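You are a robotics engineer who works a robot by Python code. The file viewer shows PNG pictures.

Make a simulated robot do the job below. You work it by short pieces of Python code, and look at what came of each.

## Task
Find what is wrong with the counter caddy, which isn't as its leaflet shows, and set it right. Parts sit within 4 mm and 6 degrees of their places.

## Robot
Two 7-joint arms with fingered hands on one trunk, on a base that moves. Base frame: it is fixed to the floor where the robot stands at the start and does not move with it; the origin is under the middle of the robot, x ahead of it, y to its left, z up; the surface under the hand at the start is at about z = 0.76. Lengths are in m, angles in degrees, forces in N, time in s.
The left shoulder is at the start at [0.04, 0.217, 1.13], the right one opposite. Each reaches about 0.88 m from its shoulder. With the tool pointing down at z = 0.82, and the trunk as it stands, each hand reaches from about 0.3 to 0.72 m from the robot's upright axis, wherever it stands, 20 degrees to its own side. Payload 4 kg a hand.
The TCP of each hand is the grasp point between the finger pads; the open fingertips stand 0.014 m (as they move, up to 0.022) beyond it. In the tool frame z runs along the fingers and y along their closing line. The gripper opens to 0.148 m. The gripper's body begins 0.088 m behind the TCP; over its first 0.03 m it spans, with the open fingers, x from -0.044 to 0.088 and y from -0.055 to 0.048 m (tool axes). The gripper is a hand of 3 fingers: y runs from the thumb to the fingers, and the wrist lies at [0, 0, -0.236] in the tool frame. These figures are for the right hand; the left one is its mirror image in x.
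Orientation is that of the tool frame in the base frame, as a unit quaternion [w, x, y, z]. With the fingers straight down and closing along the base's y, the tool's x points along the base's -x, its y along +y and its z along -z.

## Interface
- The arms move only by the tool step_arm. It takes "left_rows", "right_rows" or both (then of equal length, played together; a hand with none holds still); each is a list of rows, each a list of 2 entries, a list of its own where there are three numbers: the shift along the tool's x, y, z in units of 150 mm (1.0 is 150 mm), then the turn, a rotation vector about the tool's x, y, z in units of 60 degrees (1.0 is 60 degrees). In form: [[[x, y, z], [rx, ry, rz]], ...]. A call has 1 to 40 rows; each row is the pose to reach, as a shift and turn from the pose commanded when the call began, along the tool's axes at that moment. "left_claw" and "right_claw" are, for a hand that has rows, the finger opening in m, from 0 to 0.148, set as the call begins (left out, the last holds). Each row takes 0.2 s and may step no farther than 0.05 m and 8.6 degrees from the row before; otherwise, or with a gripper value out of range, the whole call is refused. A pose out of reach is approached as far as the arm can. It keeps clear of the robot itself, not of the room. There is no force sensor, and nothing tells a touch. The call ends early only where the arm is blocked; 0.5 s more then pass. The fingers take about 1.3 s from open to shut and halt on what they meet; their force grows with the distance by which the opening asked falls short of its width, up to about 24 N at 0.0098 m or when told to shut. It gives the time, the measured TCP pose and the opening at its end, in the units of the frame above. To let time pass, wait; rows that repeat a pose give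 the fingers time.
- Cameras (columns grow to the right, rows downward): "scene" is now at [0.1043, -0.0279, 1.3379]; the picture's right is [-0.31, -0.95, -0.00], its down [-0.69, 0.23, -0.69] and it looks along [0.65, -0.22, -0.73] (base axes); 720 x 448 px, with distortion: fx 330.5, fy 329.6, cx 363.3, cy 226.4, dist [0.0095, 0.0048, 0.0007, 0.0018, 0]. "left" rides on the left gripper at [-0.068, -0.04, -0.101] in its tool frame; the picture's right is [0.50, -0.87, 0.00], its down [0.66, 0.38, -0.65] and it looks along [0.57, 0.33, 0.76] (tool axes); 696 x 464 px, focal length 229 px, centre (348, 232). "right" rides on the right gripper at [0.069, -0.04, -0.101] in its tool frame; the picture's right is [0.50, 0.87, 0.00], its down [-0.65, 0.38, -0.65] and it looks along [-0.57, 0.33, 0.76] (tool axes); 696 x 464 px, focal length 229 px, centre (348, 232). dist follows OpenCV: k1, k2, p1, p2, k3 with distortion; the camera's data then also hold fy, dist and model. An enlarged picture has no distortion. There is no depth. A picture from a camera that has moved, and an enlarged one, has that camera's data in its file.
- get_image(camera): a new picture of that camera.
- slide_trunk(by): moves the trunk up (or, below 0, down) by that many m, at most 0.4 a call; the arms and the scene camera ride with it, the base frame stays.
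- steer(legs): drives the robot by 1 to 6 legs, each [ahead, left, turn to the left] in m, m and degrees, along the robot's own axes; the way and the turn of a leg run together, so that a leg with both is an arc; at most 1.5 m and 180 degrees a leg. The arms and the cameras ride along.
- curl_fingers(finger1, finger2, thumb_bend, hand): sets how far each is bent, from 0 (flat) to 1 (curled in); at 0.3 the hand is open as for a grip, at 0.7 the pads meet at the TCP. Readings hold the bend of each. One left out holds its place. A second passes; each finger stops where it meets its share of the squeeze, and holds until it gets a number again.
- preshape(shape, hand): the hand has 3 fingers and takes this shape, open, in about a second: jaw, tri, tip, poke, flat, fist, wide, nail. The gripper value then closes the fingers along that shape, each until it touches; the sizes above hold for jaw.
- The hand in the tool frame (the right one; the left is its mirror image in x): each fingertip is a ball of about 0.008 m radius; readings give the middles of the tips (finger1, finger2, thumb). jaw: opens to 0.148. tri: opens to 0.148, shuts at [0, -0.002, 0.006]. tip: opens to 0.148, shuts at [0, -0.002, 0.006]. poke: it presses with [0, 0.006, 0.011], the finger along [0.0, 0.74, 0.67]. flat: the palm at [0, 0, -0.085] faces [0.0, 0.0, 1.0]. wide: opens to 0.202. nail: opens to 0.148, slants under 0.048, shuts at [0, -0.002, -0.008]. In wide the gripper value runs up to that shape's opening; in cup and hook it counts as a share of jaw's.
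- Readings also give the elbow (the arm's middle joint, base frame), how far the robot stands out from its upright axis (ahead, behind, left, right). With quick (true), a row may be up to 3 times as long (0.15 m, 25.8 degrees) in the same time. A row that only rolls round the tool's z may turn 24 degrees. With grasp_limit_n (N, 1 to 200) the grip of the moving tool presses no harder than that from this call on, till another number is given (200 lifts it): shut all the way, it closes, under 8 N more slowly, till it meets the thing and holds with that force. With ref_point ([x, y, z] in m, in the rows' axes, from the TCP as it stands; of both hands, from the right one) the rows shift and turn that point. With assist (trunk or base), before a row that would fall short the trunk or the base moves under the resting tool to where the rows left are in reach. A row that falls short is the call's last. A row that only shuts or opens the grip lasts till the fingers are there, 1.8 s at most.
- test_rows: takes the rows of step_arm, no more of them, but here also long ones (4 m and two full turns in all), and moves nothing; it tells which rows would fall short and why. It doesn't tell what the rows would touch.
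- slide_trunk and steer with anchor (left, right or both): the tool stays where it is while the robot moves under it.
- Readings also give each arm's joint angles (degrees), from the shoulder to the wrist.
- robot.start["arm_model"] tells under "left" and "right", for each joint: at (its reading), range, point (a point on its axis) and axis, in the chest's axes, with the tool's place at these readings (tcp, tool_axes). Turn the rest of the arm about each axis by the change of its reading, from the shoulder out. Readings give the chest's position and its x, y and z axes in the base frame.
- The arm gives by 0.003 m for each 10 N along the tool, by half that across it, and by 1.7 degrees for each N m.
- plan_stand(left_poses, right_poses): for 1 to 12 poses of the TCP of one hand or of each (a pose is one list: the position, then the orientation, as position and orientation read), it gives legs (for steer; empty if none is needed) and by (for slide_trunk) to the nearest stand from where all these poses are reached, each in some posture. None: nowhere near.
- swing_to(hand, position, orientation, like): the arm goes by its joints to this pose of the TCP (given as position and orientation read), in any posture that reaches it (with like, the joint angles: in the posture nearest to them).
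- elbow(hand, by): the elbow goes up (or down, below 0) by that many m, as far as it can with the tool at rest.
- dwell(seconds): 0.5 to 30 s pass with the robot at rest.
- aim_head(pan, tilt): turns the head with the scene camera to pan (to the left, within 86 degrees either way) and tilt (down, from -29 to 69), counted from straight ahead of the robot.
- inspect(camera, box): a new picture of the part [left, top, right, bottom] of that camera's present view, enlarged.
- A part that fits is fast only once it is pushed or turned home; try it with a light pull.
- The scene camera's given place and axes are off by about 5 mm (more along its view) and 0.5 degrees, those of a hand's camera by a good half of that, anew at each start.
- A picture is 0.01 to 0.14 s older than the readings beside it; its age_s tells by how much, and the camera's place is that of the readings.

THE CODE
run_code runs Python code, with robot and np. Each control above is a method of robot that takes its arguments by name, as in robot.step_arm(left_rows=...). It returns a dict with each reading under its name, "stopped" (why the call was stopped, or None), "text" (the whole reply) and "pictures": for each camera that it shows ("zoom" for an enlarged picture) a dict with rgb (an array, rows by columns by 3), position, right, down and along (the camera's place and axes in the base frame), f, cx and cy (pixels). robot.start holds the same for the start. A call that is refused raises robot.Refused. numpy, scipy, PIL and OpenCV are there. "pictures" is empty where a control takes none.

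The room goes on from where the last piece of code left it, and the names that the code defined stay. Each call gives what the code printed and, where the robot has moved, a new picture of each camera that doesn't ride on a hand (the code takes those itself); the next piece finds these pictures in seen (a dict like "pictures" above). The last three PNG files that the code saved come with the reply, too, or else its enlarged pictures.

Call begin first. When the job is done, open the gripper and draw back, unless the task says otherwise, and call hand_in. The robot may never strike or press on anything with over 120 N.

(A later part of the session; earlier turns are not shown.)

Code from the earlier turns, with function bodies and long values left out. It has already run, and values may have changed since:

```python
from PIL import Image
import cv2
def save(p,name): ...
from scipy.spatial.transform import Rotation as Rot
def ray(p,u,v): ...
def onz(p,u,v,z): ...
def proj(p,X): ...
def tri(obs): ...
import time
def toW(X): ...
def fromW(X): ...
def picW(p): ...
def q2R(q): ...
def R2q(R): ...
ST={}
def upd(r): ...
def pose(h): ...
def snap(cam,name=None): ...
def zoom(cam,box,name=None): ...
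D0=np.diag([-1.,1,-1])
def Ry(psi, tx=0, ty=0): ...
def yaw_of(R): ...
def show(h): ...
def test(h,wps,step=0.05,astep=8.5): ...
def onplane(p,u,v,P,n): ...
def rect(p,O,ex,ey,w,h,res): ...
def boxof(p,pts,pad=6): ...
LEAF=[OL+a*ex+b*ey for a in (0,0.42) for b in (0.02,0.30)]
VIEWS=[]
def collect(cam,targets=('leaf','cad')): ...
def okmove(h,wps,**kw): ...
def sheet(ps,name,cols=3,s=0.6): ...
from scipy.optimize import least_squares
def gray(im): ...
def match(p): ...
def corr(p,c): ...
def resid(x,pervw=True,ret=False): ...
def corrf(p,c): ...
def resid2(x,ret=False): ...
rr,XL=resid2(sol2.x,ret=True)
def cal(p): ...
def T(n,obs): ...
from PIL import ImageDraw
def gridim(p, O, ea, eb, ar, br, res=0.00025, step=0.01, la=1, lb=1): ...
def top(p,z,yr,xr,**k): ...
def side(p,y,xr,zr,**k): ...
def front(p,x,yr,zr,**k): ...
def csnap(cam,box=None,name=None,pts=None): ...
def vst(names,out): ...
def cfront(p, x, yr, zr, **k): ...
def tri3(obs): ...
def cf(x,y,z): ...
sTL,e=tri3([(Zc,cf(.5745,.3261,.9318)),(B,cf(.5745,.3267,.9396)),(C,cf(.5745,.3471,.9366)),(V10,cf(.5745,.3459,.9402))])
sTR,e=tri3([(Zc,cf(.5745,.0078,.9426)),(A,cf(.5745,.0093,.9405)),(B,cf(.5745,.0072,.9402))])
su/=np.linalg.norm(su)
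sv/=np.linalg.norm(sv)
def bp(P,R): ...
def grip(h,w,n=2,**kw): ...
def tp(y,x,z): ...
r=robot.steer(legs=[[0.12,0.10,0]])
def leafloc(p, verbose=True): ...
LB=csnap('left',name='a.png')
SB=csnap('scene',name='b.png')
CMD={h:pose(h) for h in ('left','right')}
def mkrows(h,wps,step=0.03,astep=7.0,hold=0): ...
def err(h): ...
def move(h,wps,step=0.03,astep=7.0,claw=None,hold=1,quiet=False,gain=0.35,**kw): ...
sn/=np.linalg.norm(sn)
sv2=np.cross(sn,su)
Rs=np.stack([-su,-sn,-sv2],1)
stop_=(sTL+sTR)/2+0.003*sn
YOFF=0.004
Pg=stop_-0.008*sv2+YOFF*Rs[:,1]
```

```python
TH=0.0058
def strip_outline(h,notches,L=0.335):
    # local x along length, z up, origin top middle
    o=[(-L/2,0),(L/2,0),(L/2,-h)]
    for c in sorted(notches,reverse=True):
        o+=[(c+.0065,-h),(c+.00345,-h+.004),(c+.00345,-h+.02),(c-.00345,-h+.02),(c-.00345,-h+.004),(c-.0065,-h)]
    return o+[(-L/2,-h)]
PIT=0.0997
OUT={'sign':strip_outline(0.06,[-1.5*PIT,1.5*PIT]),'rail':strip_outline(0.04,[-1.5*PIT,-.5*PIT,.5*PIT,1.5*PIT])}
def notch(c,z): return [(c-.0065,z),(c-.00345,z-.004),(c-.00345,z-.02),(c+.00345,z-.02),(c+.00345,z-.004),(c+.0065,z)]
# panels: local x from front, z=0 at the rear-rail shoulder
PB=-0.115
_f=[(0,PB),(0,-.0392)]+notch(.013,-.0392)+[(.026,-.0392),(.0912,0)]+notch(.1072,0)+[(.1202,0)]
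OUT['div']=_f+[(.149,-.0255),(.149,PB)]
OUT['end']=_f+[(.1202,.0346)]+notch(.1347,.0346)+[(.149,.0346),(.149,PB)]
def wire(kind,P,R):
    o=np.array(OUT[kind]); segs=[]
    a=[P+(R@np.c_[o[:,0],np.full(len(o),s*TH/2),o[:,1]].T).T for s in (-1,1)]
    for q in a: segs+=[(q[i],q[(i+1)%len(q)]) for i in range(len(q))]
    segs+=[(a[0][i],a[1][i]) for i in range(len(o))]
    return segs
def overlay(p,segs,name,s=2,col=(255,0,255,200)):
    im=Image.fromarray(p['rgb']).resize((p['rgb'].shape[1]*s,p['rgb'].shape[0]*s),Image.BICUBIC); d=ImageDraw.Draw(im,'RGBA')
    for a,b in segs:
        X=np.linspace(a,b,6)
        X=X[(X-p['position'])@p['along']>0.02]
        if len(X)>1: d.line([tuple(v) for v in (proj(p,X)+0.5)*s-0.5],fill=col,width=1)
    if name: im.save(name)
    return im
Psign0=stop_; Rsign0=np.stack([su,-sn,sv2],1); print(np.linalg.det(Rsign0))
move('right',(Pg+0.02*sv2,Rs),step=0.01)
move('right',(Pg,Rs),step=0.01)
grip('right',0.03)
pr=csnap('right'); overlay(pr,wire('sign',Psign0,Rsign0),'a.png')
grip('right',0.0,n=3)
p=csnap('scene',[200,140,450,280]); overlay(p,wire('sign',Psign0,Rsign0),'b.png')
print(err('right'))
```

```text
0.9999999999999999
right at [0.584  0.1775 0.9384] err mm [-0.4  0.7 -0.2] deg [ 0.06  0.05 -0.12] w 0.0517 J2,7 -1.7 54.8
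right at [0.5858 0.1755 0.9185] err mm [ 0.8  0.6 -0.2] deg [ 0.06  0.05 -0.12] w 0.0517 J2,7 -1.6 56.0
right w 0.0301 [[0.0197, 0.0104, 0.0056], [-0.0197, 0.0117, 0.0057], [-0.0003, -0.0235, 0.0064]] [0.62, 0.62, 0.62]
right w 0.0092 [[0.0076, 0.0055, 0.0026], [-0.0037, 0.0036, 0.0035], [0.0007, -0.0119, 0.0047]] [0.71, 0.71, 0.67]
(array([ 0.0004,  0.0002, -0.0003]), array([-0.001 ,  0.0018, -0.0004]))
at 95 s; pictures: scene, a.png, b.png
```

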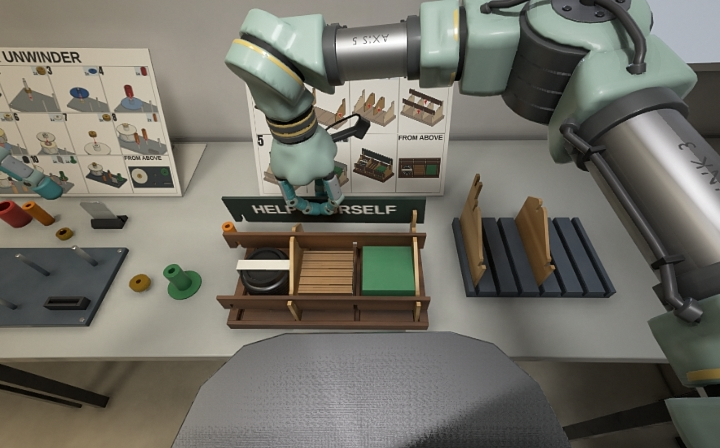

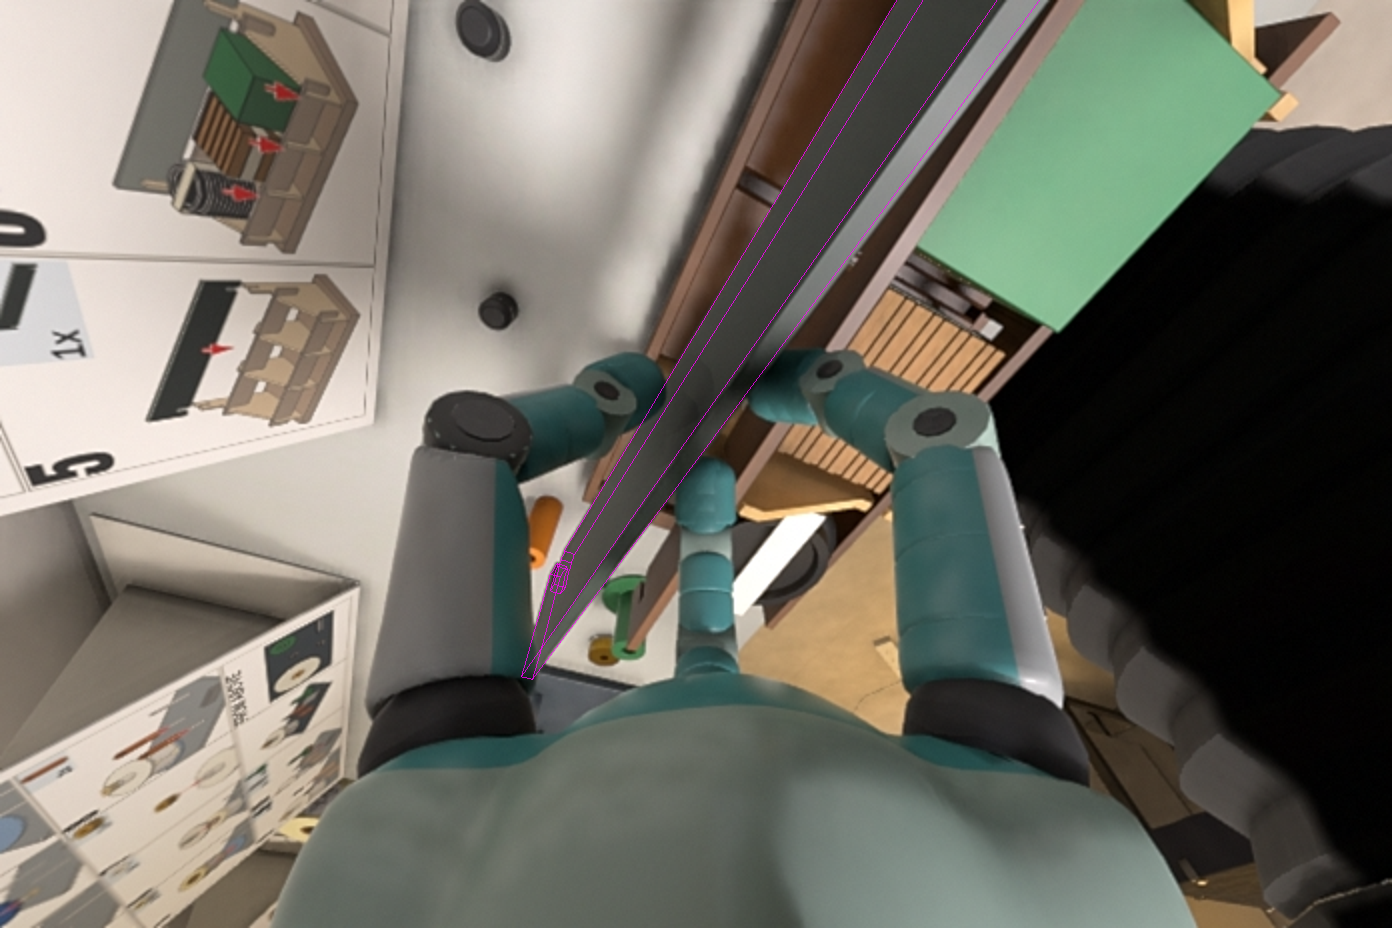

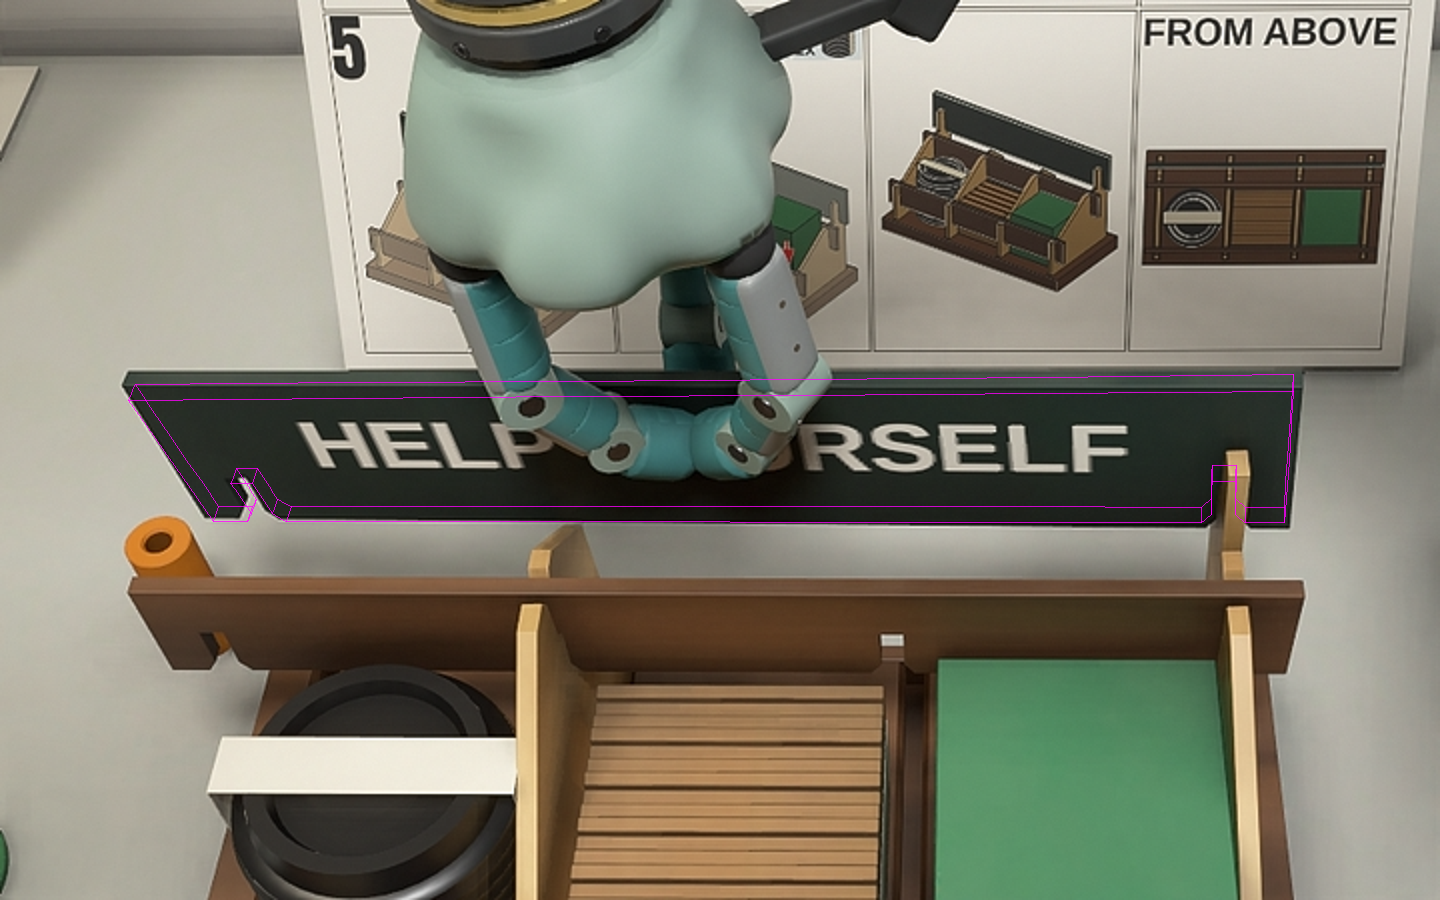

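```python
def curl(h,**k):
    r=robot.curl_fingers(hand=h,**k); upd(r)
    if r['stopped']: print('STOPPED',r['stopped'])
    print(h,'w',ST[h+'_grip_width'],ST[h+'_fingertips'],ST[h+'_bend']); return r
move('right',(Pg-0.001*sv2,Rs),step=0.01)
grip('right',0.018,n=3); grip('right',0.05,n=2,grasp_limit_n=15)
p=csnap('scene',[200,140,450,280]); overlay(p,wire('sign',Psign0,Rsign0),'a.png')
Pg=stop_-0.008*sv2-0.002*Rs[:,1]
move('right',(Pg,Rs),step=0.01)
curl('right',finger1=0.61,finger2=0.61,thumb_bend=0.64)
curl('right',thumb_bend=0.80)
upd(robot.dwell(seconds=1)); print(ST['right_fingertips'],ST['right_bend'])
p=csnap('scene',[200,140,450,280]); overlay(p,wire('sign',Psign0,Rsign0),'b.png')
pr=csnap('right'); overlay(pr,wire('sign',Psign0,Rsign0),'c.png')
```

```text
right at [0.5848 0.1744 0.9182] err mm [-0.3 -0.4  0.5] deg [ 0.12  0.15 -0.06] w 0.0088 J2,7 -1.5 56.2
right w 0.0181 [[0.0137, 0.0076, 0.0061], [-0.0143, 0.0088, 0.0048], [0.0006, -0.0162, 0.0059]] [0.66, 0.66, 0.65]
right w 0.0495 [[0.0293, 0.0172, 0.0059], [-0.0289, 0.0176, 0.0065], [0.0001, -0.0325, 0.0054]] [0.56, 0.56, 0.57]
right at [0.592  0.1759 0.9195] err mm [1.1 1.5 0.6] deg [ 0.04  0.21 -0.22] w 0.0495 J2,7 -1.8 54.7
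right w 0.0237 [[0.0221, 0.0121, 0.0061], [-0.0218, 0.0131, 0.0062], [0.0003, -0.0202, 0.0059]] [0.61, 0.61, 0.64]
right w 0.0126 [[0.0216, 0.014, 0.0059], [-0.0217, 0.0143, 0.006], [-0.0002, -0.0039, 0.0031]] [0.61, 0.61, 0.72]
[[0.0217, 0.0133, 0.0069], [-0.0217, 0.0143, 0.006], [-0.0002, -0.0039, 0.0031]] [0.61, 0.61, 0.72]
at 102 s; pictures: scene, a.png, b.png, c.png
```

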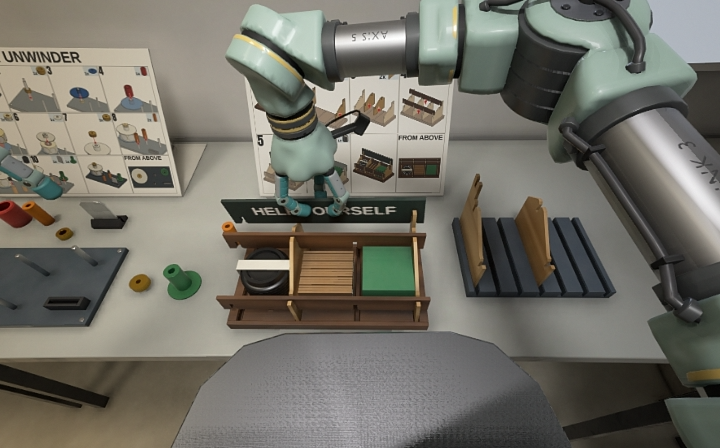

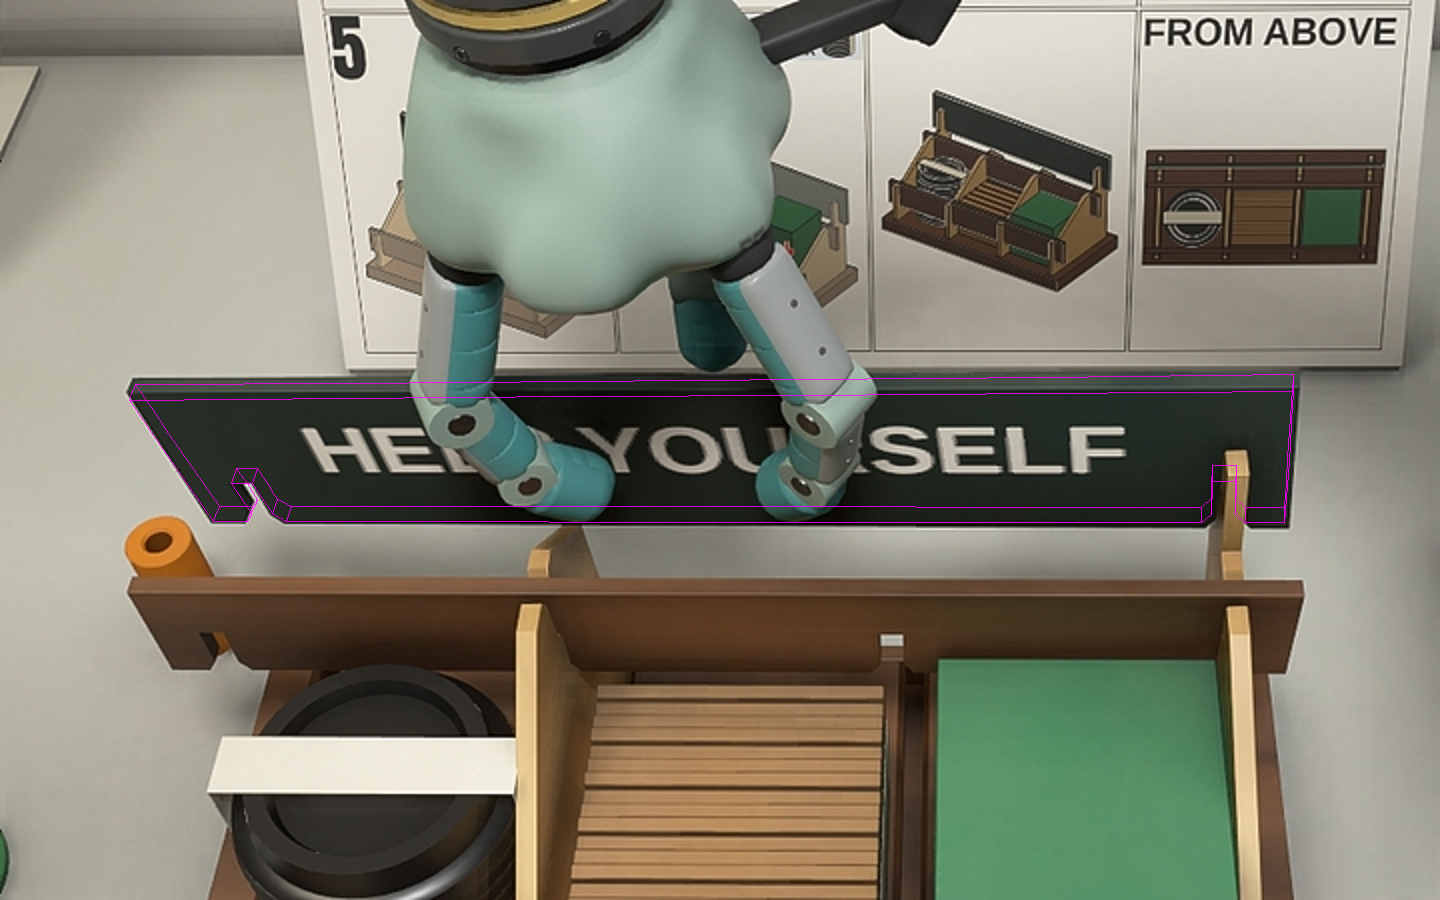

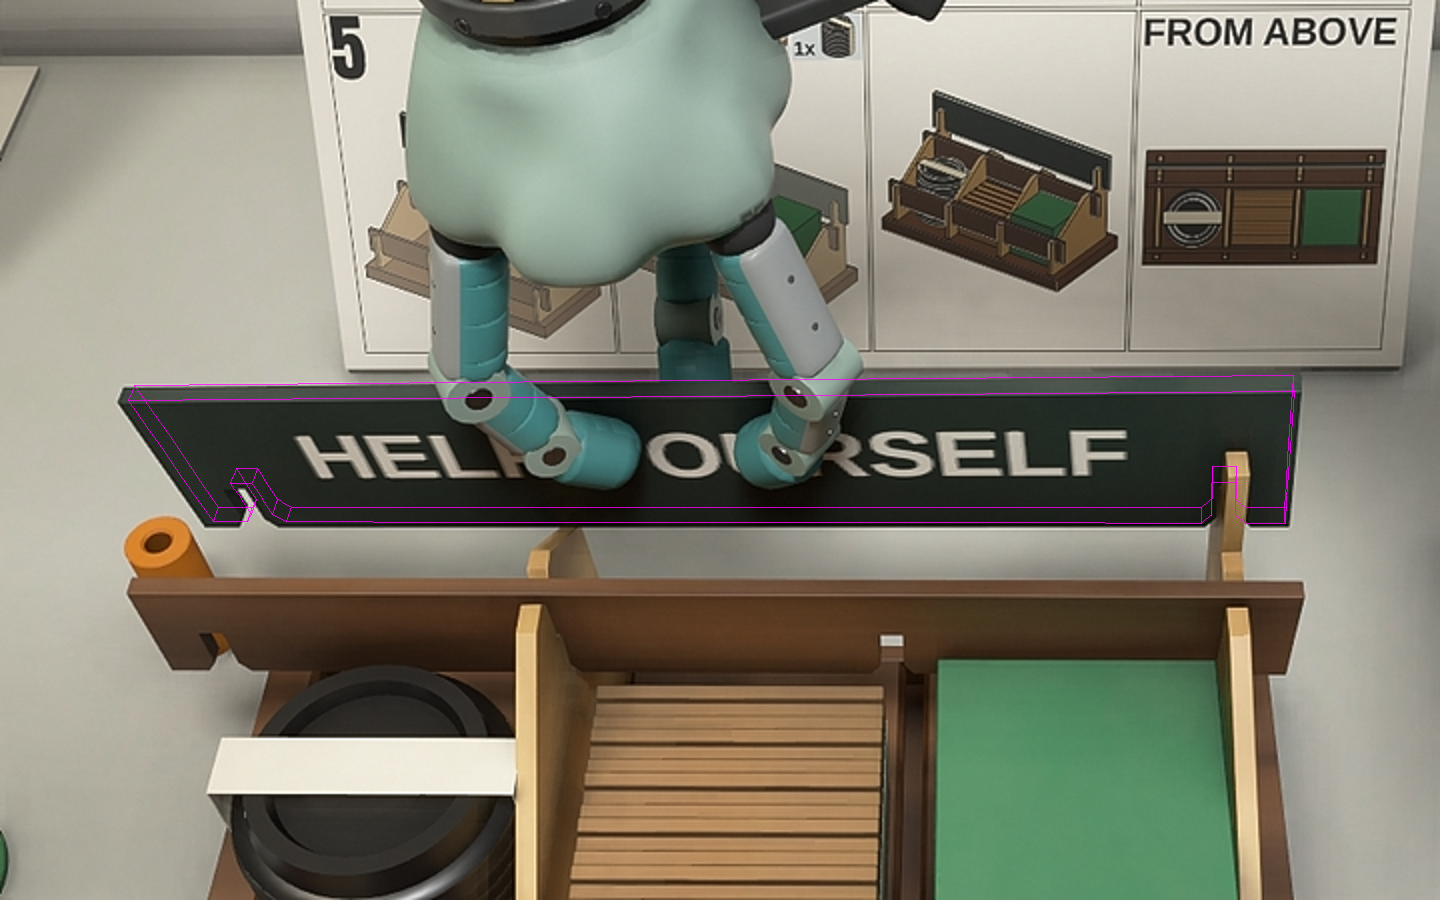

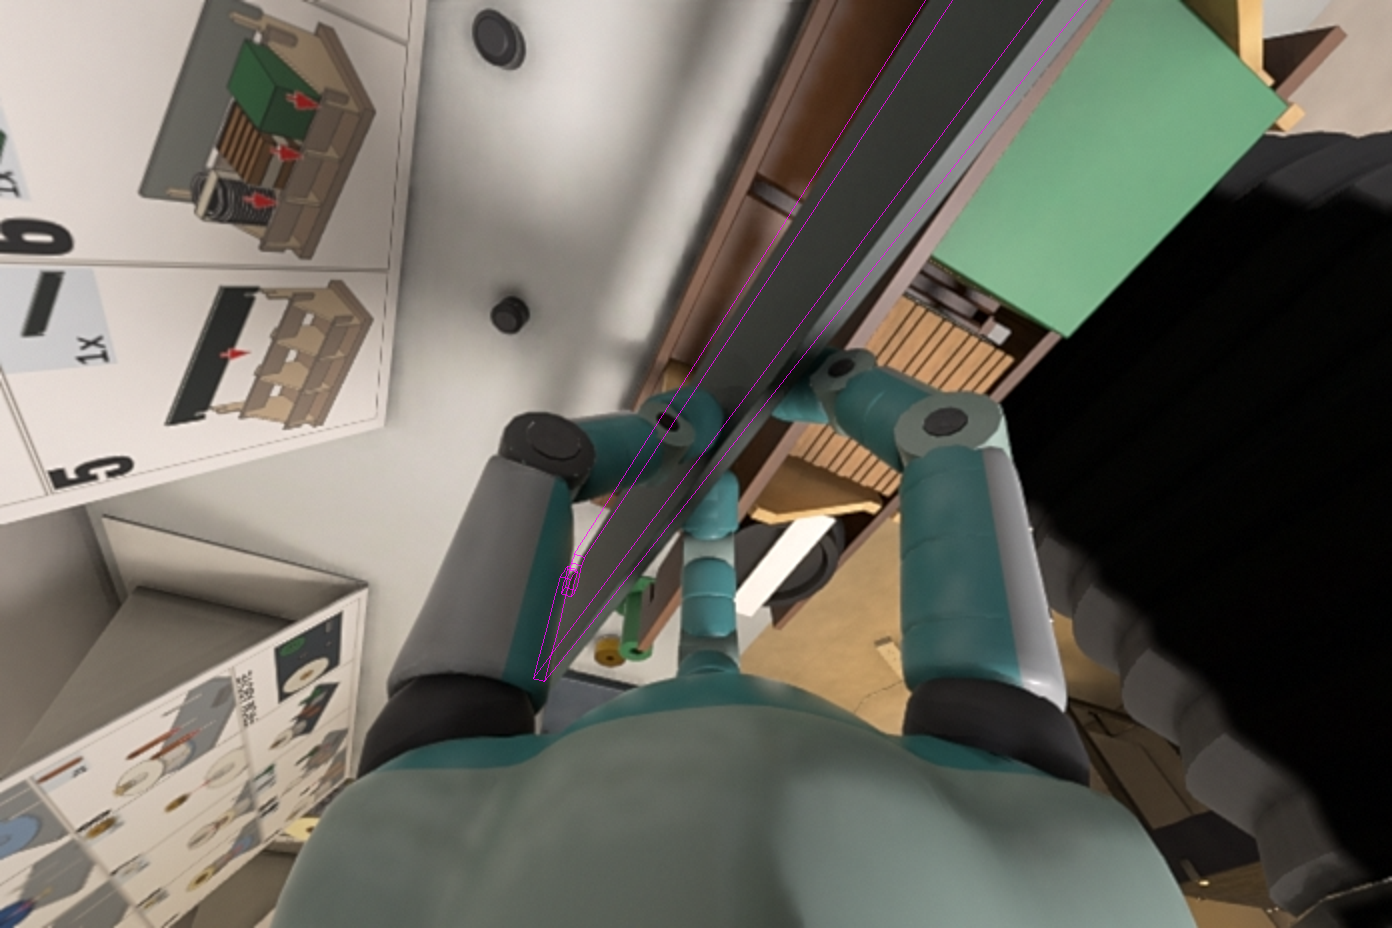

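```python
HELD={}
def sethold(h,kind,P,R,tool=None):
    Pt,Rt=tool or CMD[h]; HELD[h]=(kind,Rt.T@(P-Pt),Rt.T@R)
def toolfor(h,P,R):
    k,p,r=HELD[h]; Rt=R@r.T; return (np.array(P)-Rt@p,Rt)
def partpose(h,tool=None):
    Pt,Rt=tool or CMD[h]; k,p,r=HELD[h]; return Pt+Rt@p,Rt@r
def Rz(a): return Rot.from_euler('z',a,degrees=True).as_matrix()
HELD['right']=('sign',np.array([0,0.005,-0.008]),D0.copy())
RC=Rz(90-0.9)
Psign=np.array([0.577,0.170,0.940])
move('right',toolfor('right',Psign+(0,0,0.001),RC),step=0.004,astep=1.5,gain=0.1)
p=csnap('scene',[200,140,450,300]); overlay(p,wire('sign',*partpose('right')),'a.png')
move('right',toolfor('right',Psign+(0,0,0.013),RC),step=0.004,gain=0.1)
p=csnap('scene',[200,140,450,300]); overlay(p,wire('sign',*partpose('right')),'b.png')
print(ST['right_fingertips'])
```

```text
right at [0.5815 0.1693 0.9338] err mm [-0.5 -0.7  0.8] deg [-0.19  0.13  0.04] w 0.0133 J2,7 2.7 52.7
right at [0.5827 0.1684 0.9452] err mm [ 0.7 -1.6  0.2] deg [-0.03  0.16 -0.05] w 0.0127 J2,7 2.9 52.1
[[0.0215, 0.0127, 0.0074], [-0.0213, 0.0128, 0.0069], [-0.0001, -0.0037, 0.0029]]
at 105 s; pictures: scene, a.png, b.png
```

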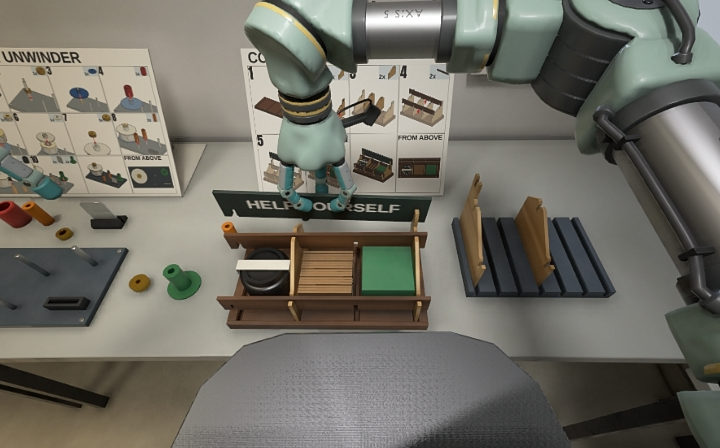

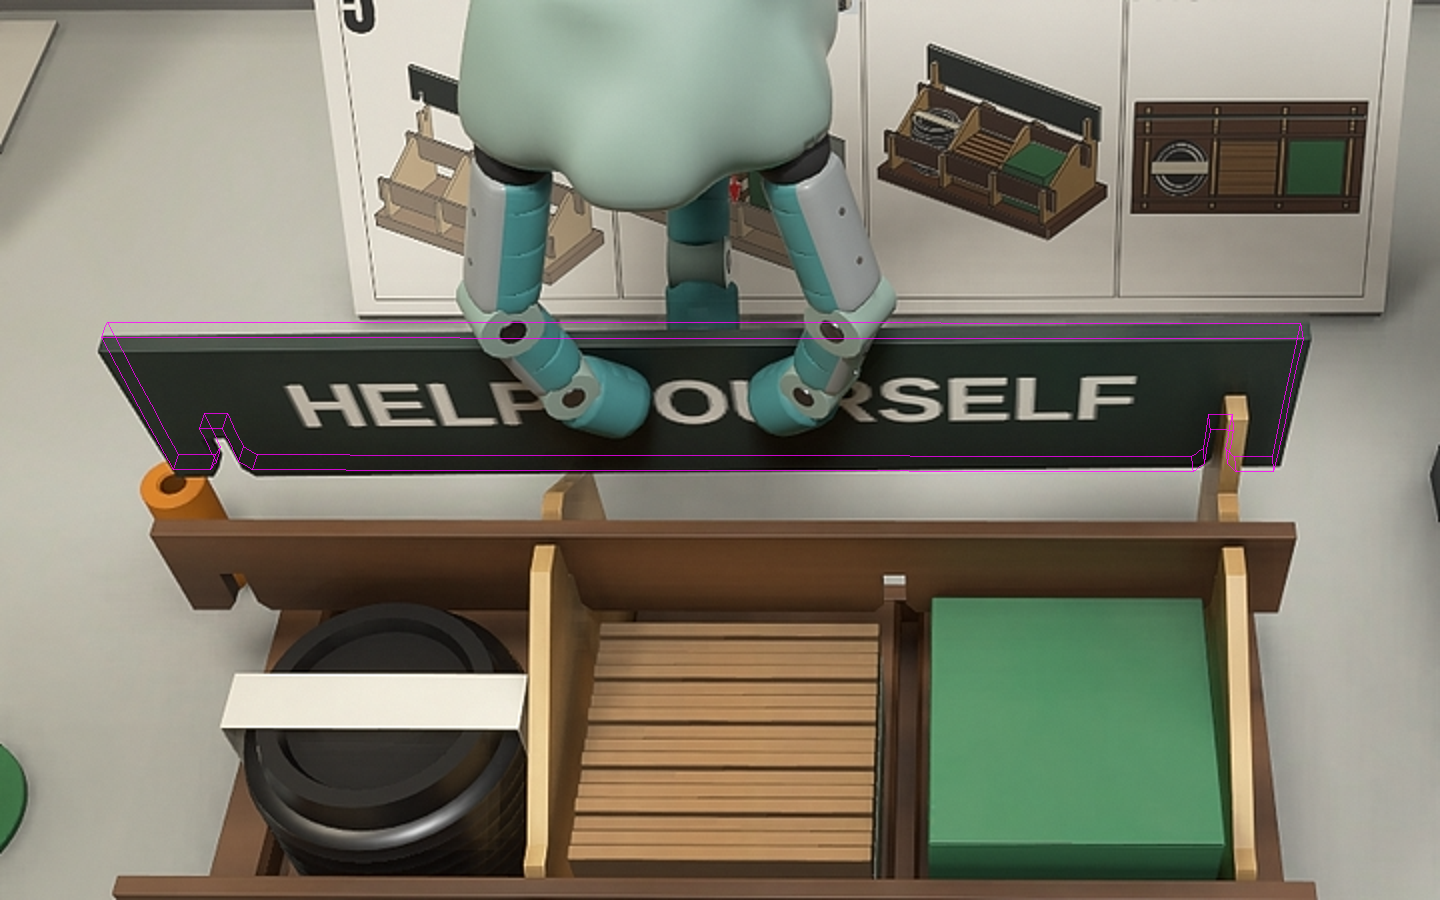

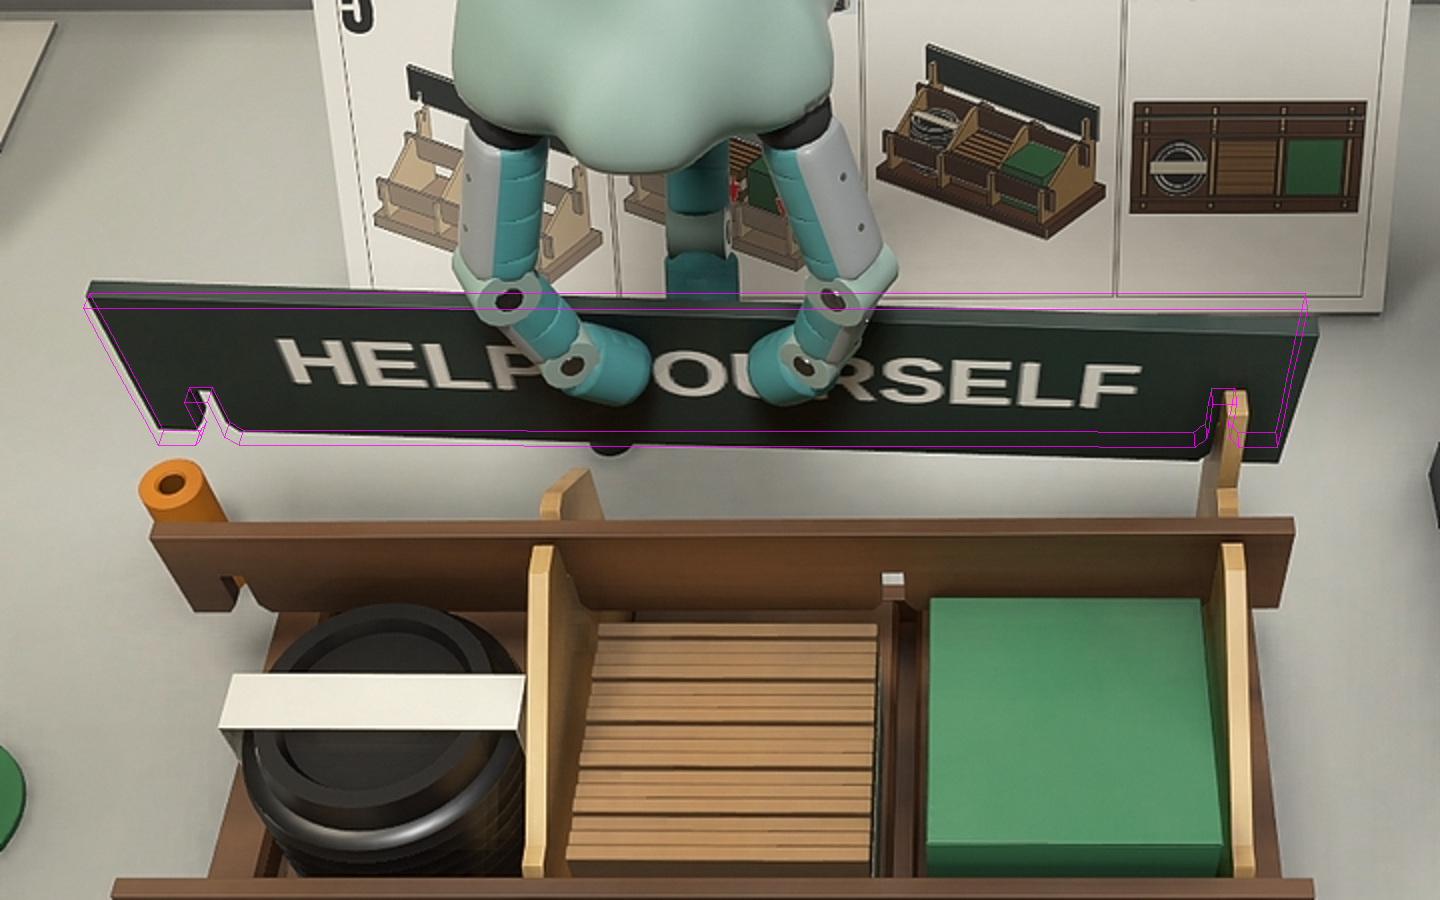

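```python
move('right',toolfor('right',Psign+(0,0,0.007),RC),step=0.004,gain=0.0)
okmove('left',((0.55,0.47,0.97),Ry(120,-35,0)),claw=0.148)
pl=csnap('left',name='a.png')
pz=csnap('left',pts=[(x,y,z) for x in (0.54,0.62) for y in (0.0,0.34) for z in (0.87,0.96)]); overlay(pz,wire('sign',*partpose('right')),'b.png')
pr=csnap('right'); overlay(pr,wire('sign',*partpose('right')),'c.png')
```

```text
right at [0.5816 0.1709 0.939 ] err mm [-0.4  1.  -0. ] deg [-0.09  0.06  0.04] w 0.0119 J2,7 2.8 52.5
left at [0.5493 0.4678 0.9693] err mm [-0.7 -2.2 -0.7] deg [ 0.07 -0.02  0.06] w 0.148 J2,7 77.1 18.1
at 108 s; pictures: scene, a.png, b.png, c.png
```

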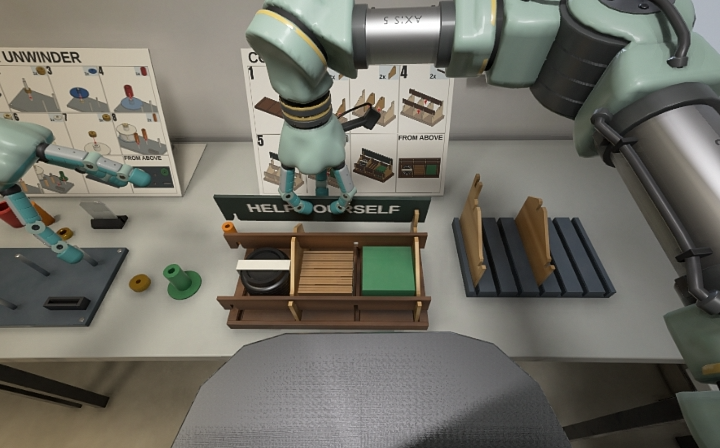

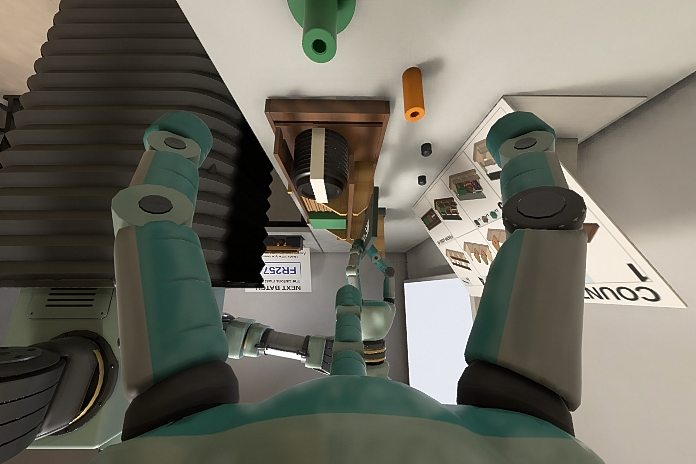

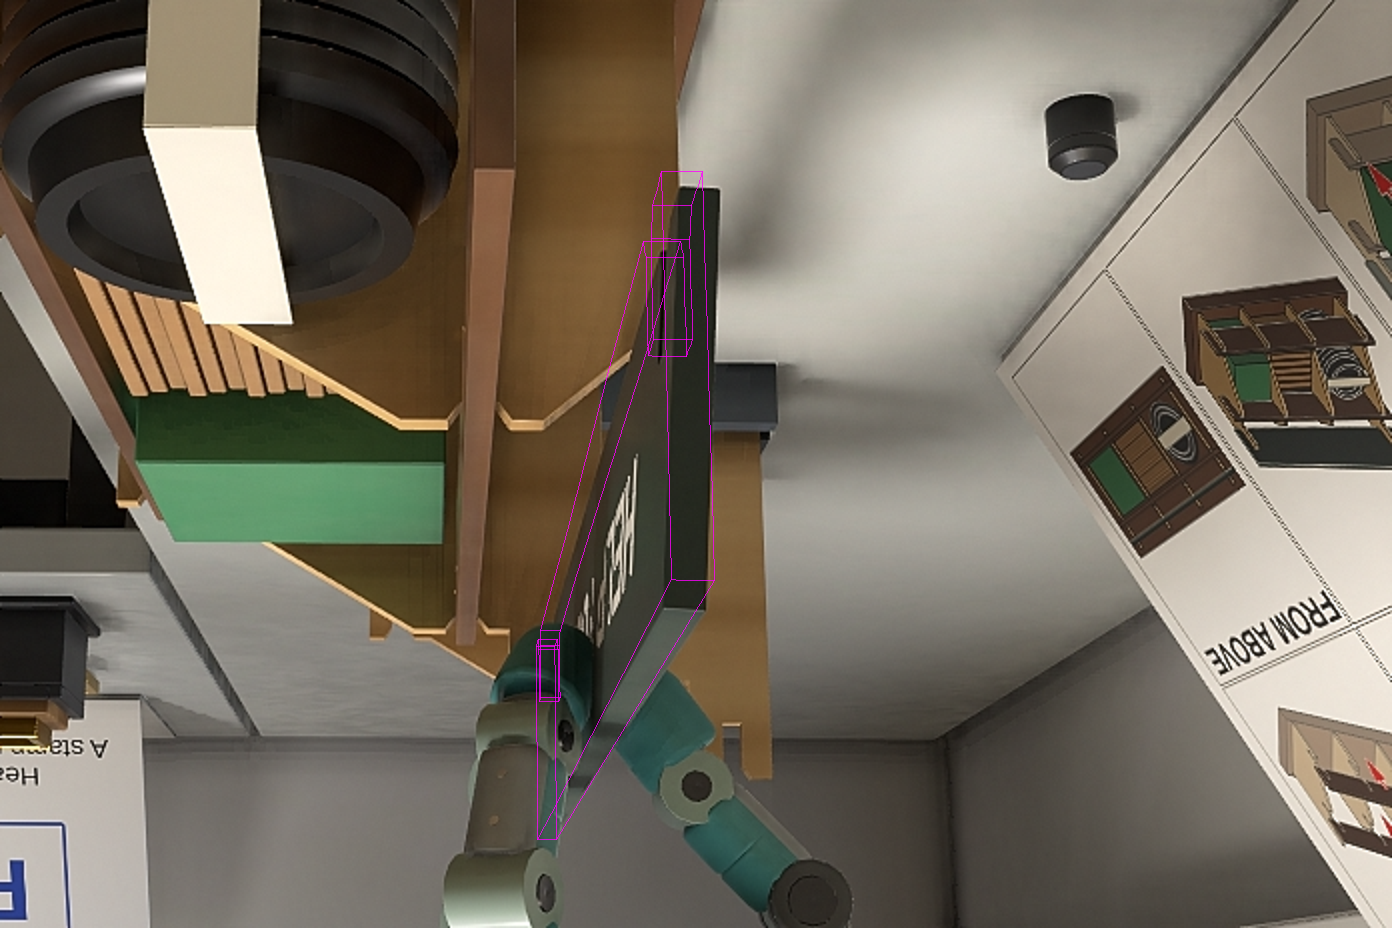

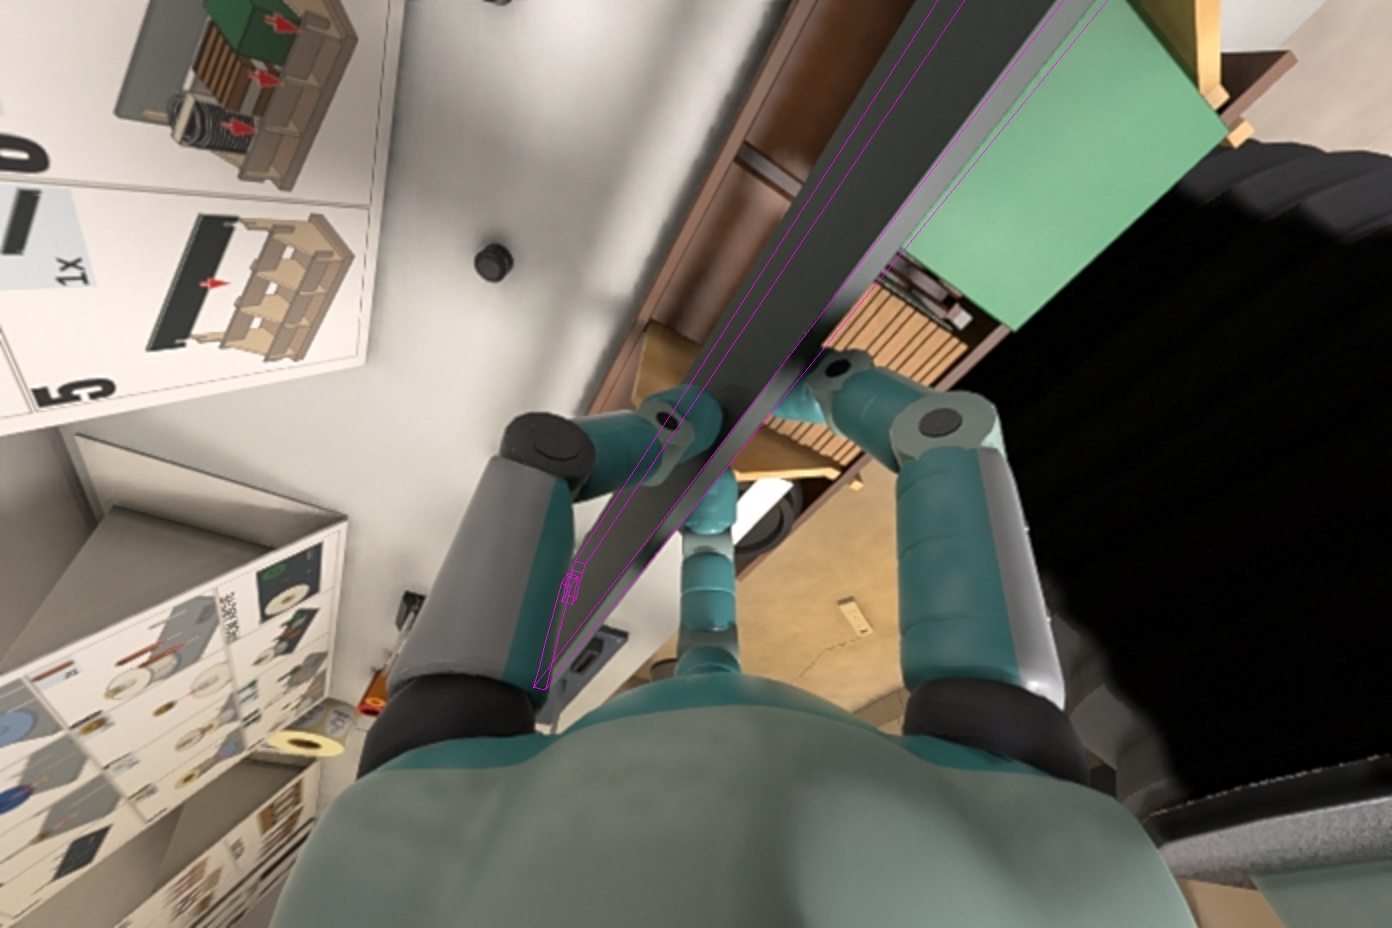

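```python
from scipy.ndimage import map_coordinates
# fixed hand-eye from all views
HE={}
for h in ('left','right'):
    ps=[];Rr=[]
    for v in VIEWS:
        if v['cam']==h:
            p=cal(v['full']);P,R=p['tool']; ps.append(R.T@(p['position']-P)); Rr.append(R.T@np.stack([p['right'],p['down'],p['along']],1))
    HE[h]=(np.mean(ps,0),Rot.from_matrix(np.array(Rr)).mean().as_matrix())
def withtool(p,tool):
    h=p['cam'];q=dict(p);P,R=tool; q['position']=P+R@HE[h][0]; q['right'],q['down'],q['along']=(R@HE[h][1]).T; return q
def toolof(p):
    h=p['cam']; R=np.stack([p['right'],p['down'],p['along']],1)@HE[h][1].T; return p['position']-R@HE[h][0],R
def views(cam,ptsl,loc=True,verbose=False):
    # calibrated zooms on each list of points, refined on the leaflet where it is seen
    f=cal(snap(cam)); c=None
    if cam!='scene':
        P1,R1=toolof(f);P2,R2=f['tool'];P3,R3=CMD[cam]
        t=((P1+P2+P3)/3,Rot.from_matrix(np.array([R1,R2,R3])).mean().as_matrix())
        fix=lambda p:withtool(p,t)
    else: fix=lambda p:p
    f=fix(f)
    if loc:
        b=boxof(f,LEAF)
        if b is not None:
            try:
                z=fix(cal(zoom(cam,b))); m=match(z)
                if m is not None and len(m[0])>25: c=leafloc(z,verbose)
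            except Exception as e: print('loc failed',e)
    out=[]
    for pt in ptsl:
        b=None if pt is None else boxof(f,pt,8)
        p=f if b is None else fix(cal(zoom(cam,b)))
        out.append(p if c is None else corr(p,c))
    return out
def edges_local(kind):
    o=np.array(OUT[kind]); n=len(o); E=[]
    area=np.sum(o[:,0]*np.roll(o[:,1],-1)-np.roll(o[:,0],-1)*o[:,1]); sg=np.sign(area)
    nr=[]
    for i in range(n):
        d=o[(i+1)%n]-o[i]; d/=np.linalg.norm(d); nr.append(np.array([d[1]*sg,0,-d[0]*sg]))
    for i in range(n):
        for s in (-1,1):
            E.append((np.array([o[i,0],s*TH/2,o[i,1]]),np.array([o[(i+1)%n,0],s*TH/2,o[(i+1)%n,1]]),nr[i],np.array([0,s,0.])))
        E.append((np.array([o[i,0],-TH/2,o[i,1]]),np.array([o[i,0],TH/2,o[i,1]]),nr[i],nr[i-1]))
    return E
def vis_edges(kind,P,R,p):
    c=R.T@(p['position']-P); out=[]
    for a,b,n1,n2 in edges_local(kind):
        m=(a+b)/2; f1=(c-m)@n1>0; f2=(c-m)@n2>0
        if f1 or f2: out.append((a,b,f1!=f2))
    return out
def vwire(kind,P,R,p): return [(P+R@a,P+R@b) for a,b,s in vis_edges(kind,P,R,p)]
def tens(p,sig):
    k=('T',sig)
    if k not in p:
        im=np.sqrt(p['rgb'].astype(np.float32)/255); im=cv2.GaussianBlur(im,(0,0),sig)
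        gx=cv2.Sobel(im,cv2.CV_32F,1,0)/8*sig; gy=cv2.Sobel(im,cv2.CV_32F,0,1)/8*sig
        p[k]=np.stack([(gx*gx).sum(2),(gx*gy).sum(2),(gy*gy).sum(2)],2)
    return p[k]
def fit(kind,P,R,ps,sp=0.003,sr=(3,2,1.5),pivot=None,seed=0,keep=None,N=400,verbose=True):
    rng=np.random.default_rng(seed); piv=np.zeros(3) if pivot is None else np.array(pivot); data=[]
    for p in ps:
        S=[];Nn=[];Wt=[]
        for a,b,sil in vis_edges(kind,P,R,p):
            L=np.linalg.norm(b-a); n=int(np.clip(L/0.002,2,30)); t=(np.arange(n)+0.5)/n
            X=a+(b-a)*t[:,None]; Xw=P+X@R.T; ok=(Xw-p['position'])@p['along']>0.03
            if keep is not None: ok&=keep(Xw)
            uv=proj(p,Xw); d=proj(p,Xw+R@(b-a)/L*0.001)-uv; ln=np.linalg.norm(d,axis=1); d/=ln[:,None]+1e-9
            H,Wd_=p['rgb'].shape[:2]; ok&=(uv[:,0]>3)&(uv[:,0]<Wd_-4)&(uv[:,1]>3)&(uv[:,1]<H-4)&(ln>0.15)
            S.append(X[ok]);Nn.append(np.c_[-d[ok,1],d[ok,0]]);Wt.append(np.full(ok.sum(),1.0 if sil else 0.6))
        S=np.vstack(S)
        if len(S): data.append((p,S,np.vstack(Nn),np.concatenate(Wt)))
    s0=np.r_[np.ones(3)*sp,np.radians(sr)]
    def score(xs,sig):
        Rs_=R@Rot.from_rotvec(xs[:,3:]).as_matrix(); Ps=P+R@piv+xs[:,:3]@R.T; tot=0
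        for p,S,Nn,Wt in data:
            X=Ps[:,None]+np.einsum('nij,mj->nmi',Rs_,S-piv); uv=proj(p,X.reshape(-1,3)).reshape(len(xs),-1,2).astype(np.float32)
            G=cv2.remap(tens(p,sig),uv[...,0],uv[...,1],cv2.INTER_LINEAR)
            g=np.sqrt(np.maximum(G[...,0]*Nn[:,0]**2+2*G[...,1]*Nn[:,0]*Nn[:,1]+G[...,2]*Nn[:,1]**2,0))
            tot=tot+(g/(g+0.04))@Wt
        return tot-0.3*((xs/s0)**2).sum(1)
    best=None
    for trial in range(3):
        mu=np.zeros(6);Cv=np.diag(s0**2)
        for it,sig in enumerate(([3.0]*4+[2.0]*4+[1.2]*10) if trial!=1 else [1.6]*8+[1.2]*10):
            xs=rng.multivariate_normal(mu,Cv,N*(4 if it<2 else 1)); sc=score(xs,sig); el=xs[np.argsort(-sc)[:N//10]]
            Cv=0.3*Cv+0.7*((el-el.mean(0)).T@(el-el.mean(0))/len(el)); mu=el.mean(0)
        s=score(mu[None],1.2)[0]
        if best is None or s>best[0]: best=(s,mu)
    mu=best[1]; R2=R@Rot.from_rotvec(mu[3:]).as_matrix(); P2=P+R@piv+R@mu[:3]-R2@piv
    if verbose: print('fit',kind,'local d mm',(mu[:3]*1000).round(1),'deg',np.degrees(mu[3:]).round(2),'score %.1f/%d'%(best[0],sum(len(d[1]) for d in data)),'P',P2,'eul',Rot.from_matrix(R2).as_euler('xyz',degrees=True).round(2))
    return P2,R2
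def ppts(kind,P,R,pad=0.008):
    o=np.array(OUT[kind]); lo=o.min(0)-pad; hi=o.max(0)+pad
    return [P+R@np.array([x,y,z]) for x in (lo[0],hi[0]) for y in (-pad,pad) for z in (lo[1],hi[1])]
def multi(ps,parts,name,cols=2):
    ims=[]
    for p in ps:
        segs=sum([vwire(k,P,R,p) for k,P,R in parts],[])
        im=np.array(overlay(p,segs,None,s=2,col=(255,0,255,230))); ims.append(cv2.resize(im,(696,464),interpolation=cv2.INTER_AREA))
    while len(ims)%cols: ims.append(ims[0]*0)
    Image.fromarray(np.vstack([np.hstack(ims[i:i+cols]) for i in range(0,len(ims),cols)])).save(name)
def measure(h,cams=('scene','left','right'),name='a.png',upd_=True,**k):
    kind=HELD[h][0]; P,R=partpose(h); pt=ppts(kind,P,R)
    ps=[views(c,[pt if c!=h else None])[0] for c in cams]
    P2,R2=fit(kind,P,R,ps,**k)
    if name: multi(ps,[(kind,P2,R2)],name,cols=min(2,len(ps)))
    if upd_: sethold(h,kind,P2,R2)
    print('in hand',HELD[h][1],np.degrees(Rot.from_matrix(D0.T@HELD[h][2]).as_rotvec()).round(2))
    return P2,R2,ps
t0=time.time()
P2,R2,ps=measure('right',pivot=(0,0,-0.014)); print(time.time()-t0)
```

```text
fit sign local d mm [-1.4  0.2 -1.4] deg [-2.97 -1.31  0.25] score 310.5/660 P [0.576  0.1683 0.9455] eul [-2.98 -1.3  89.38]
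in hand [ 0.0018  0.006  -0.0065] [-2.97 -1.31  0.25]
17.479554653167725
at 108 s; pictures: a.png
```

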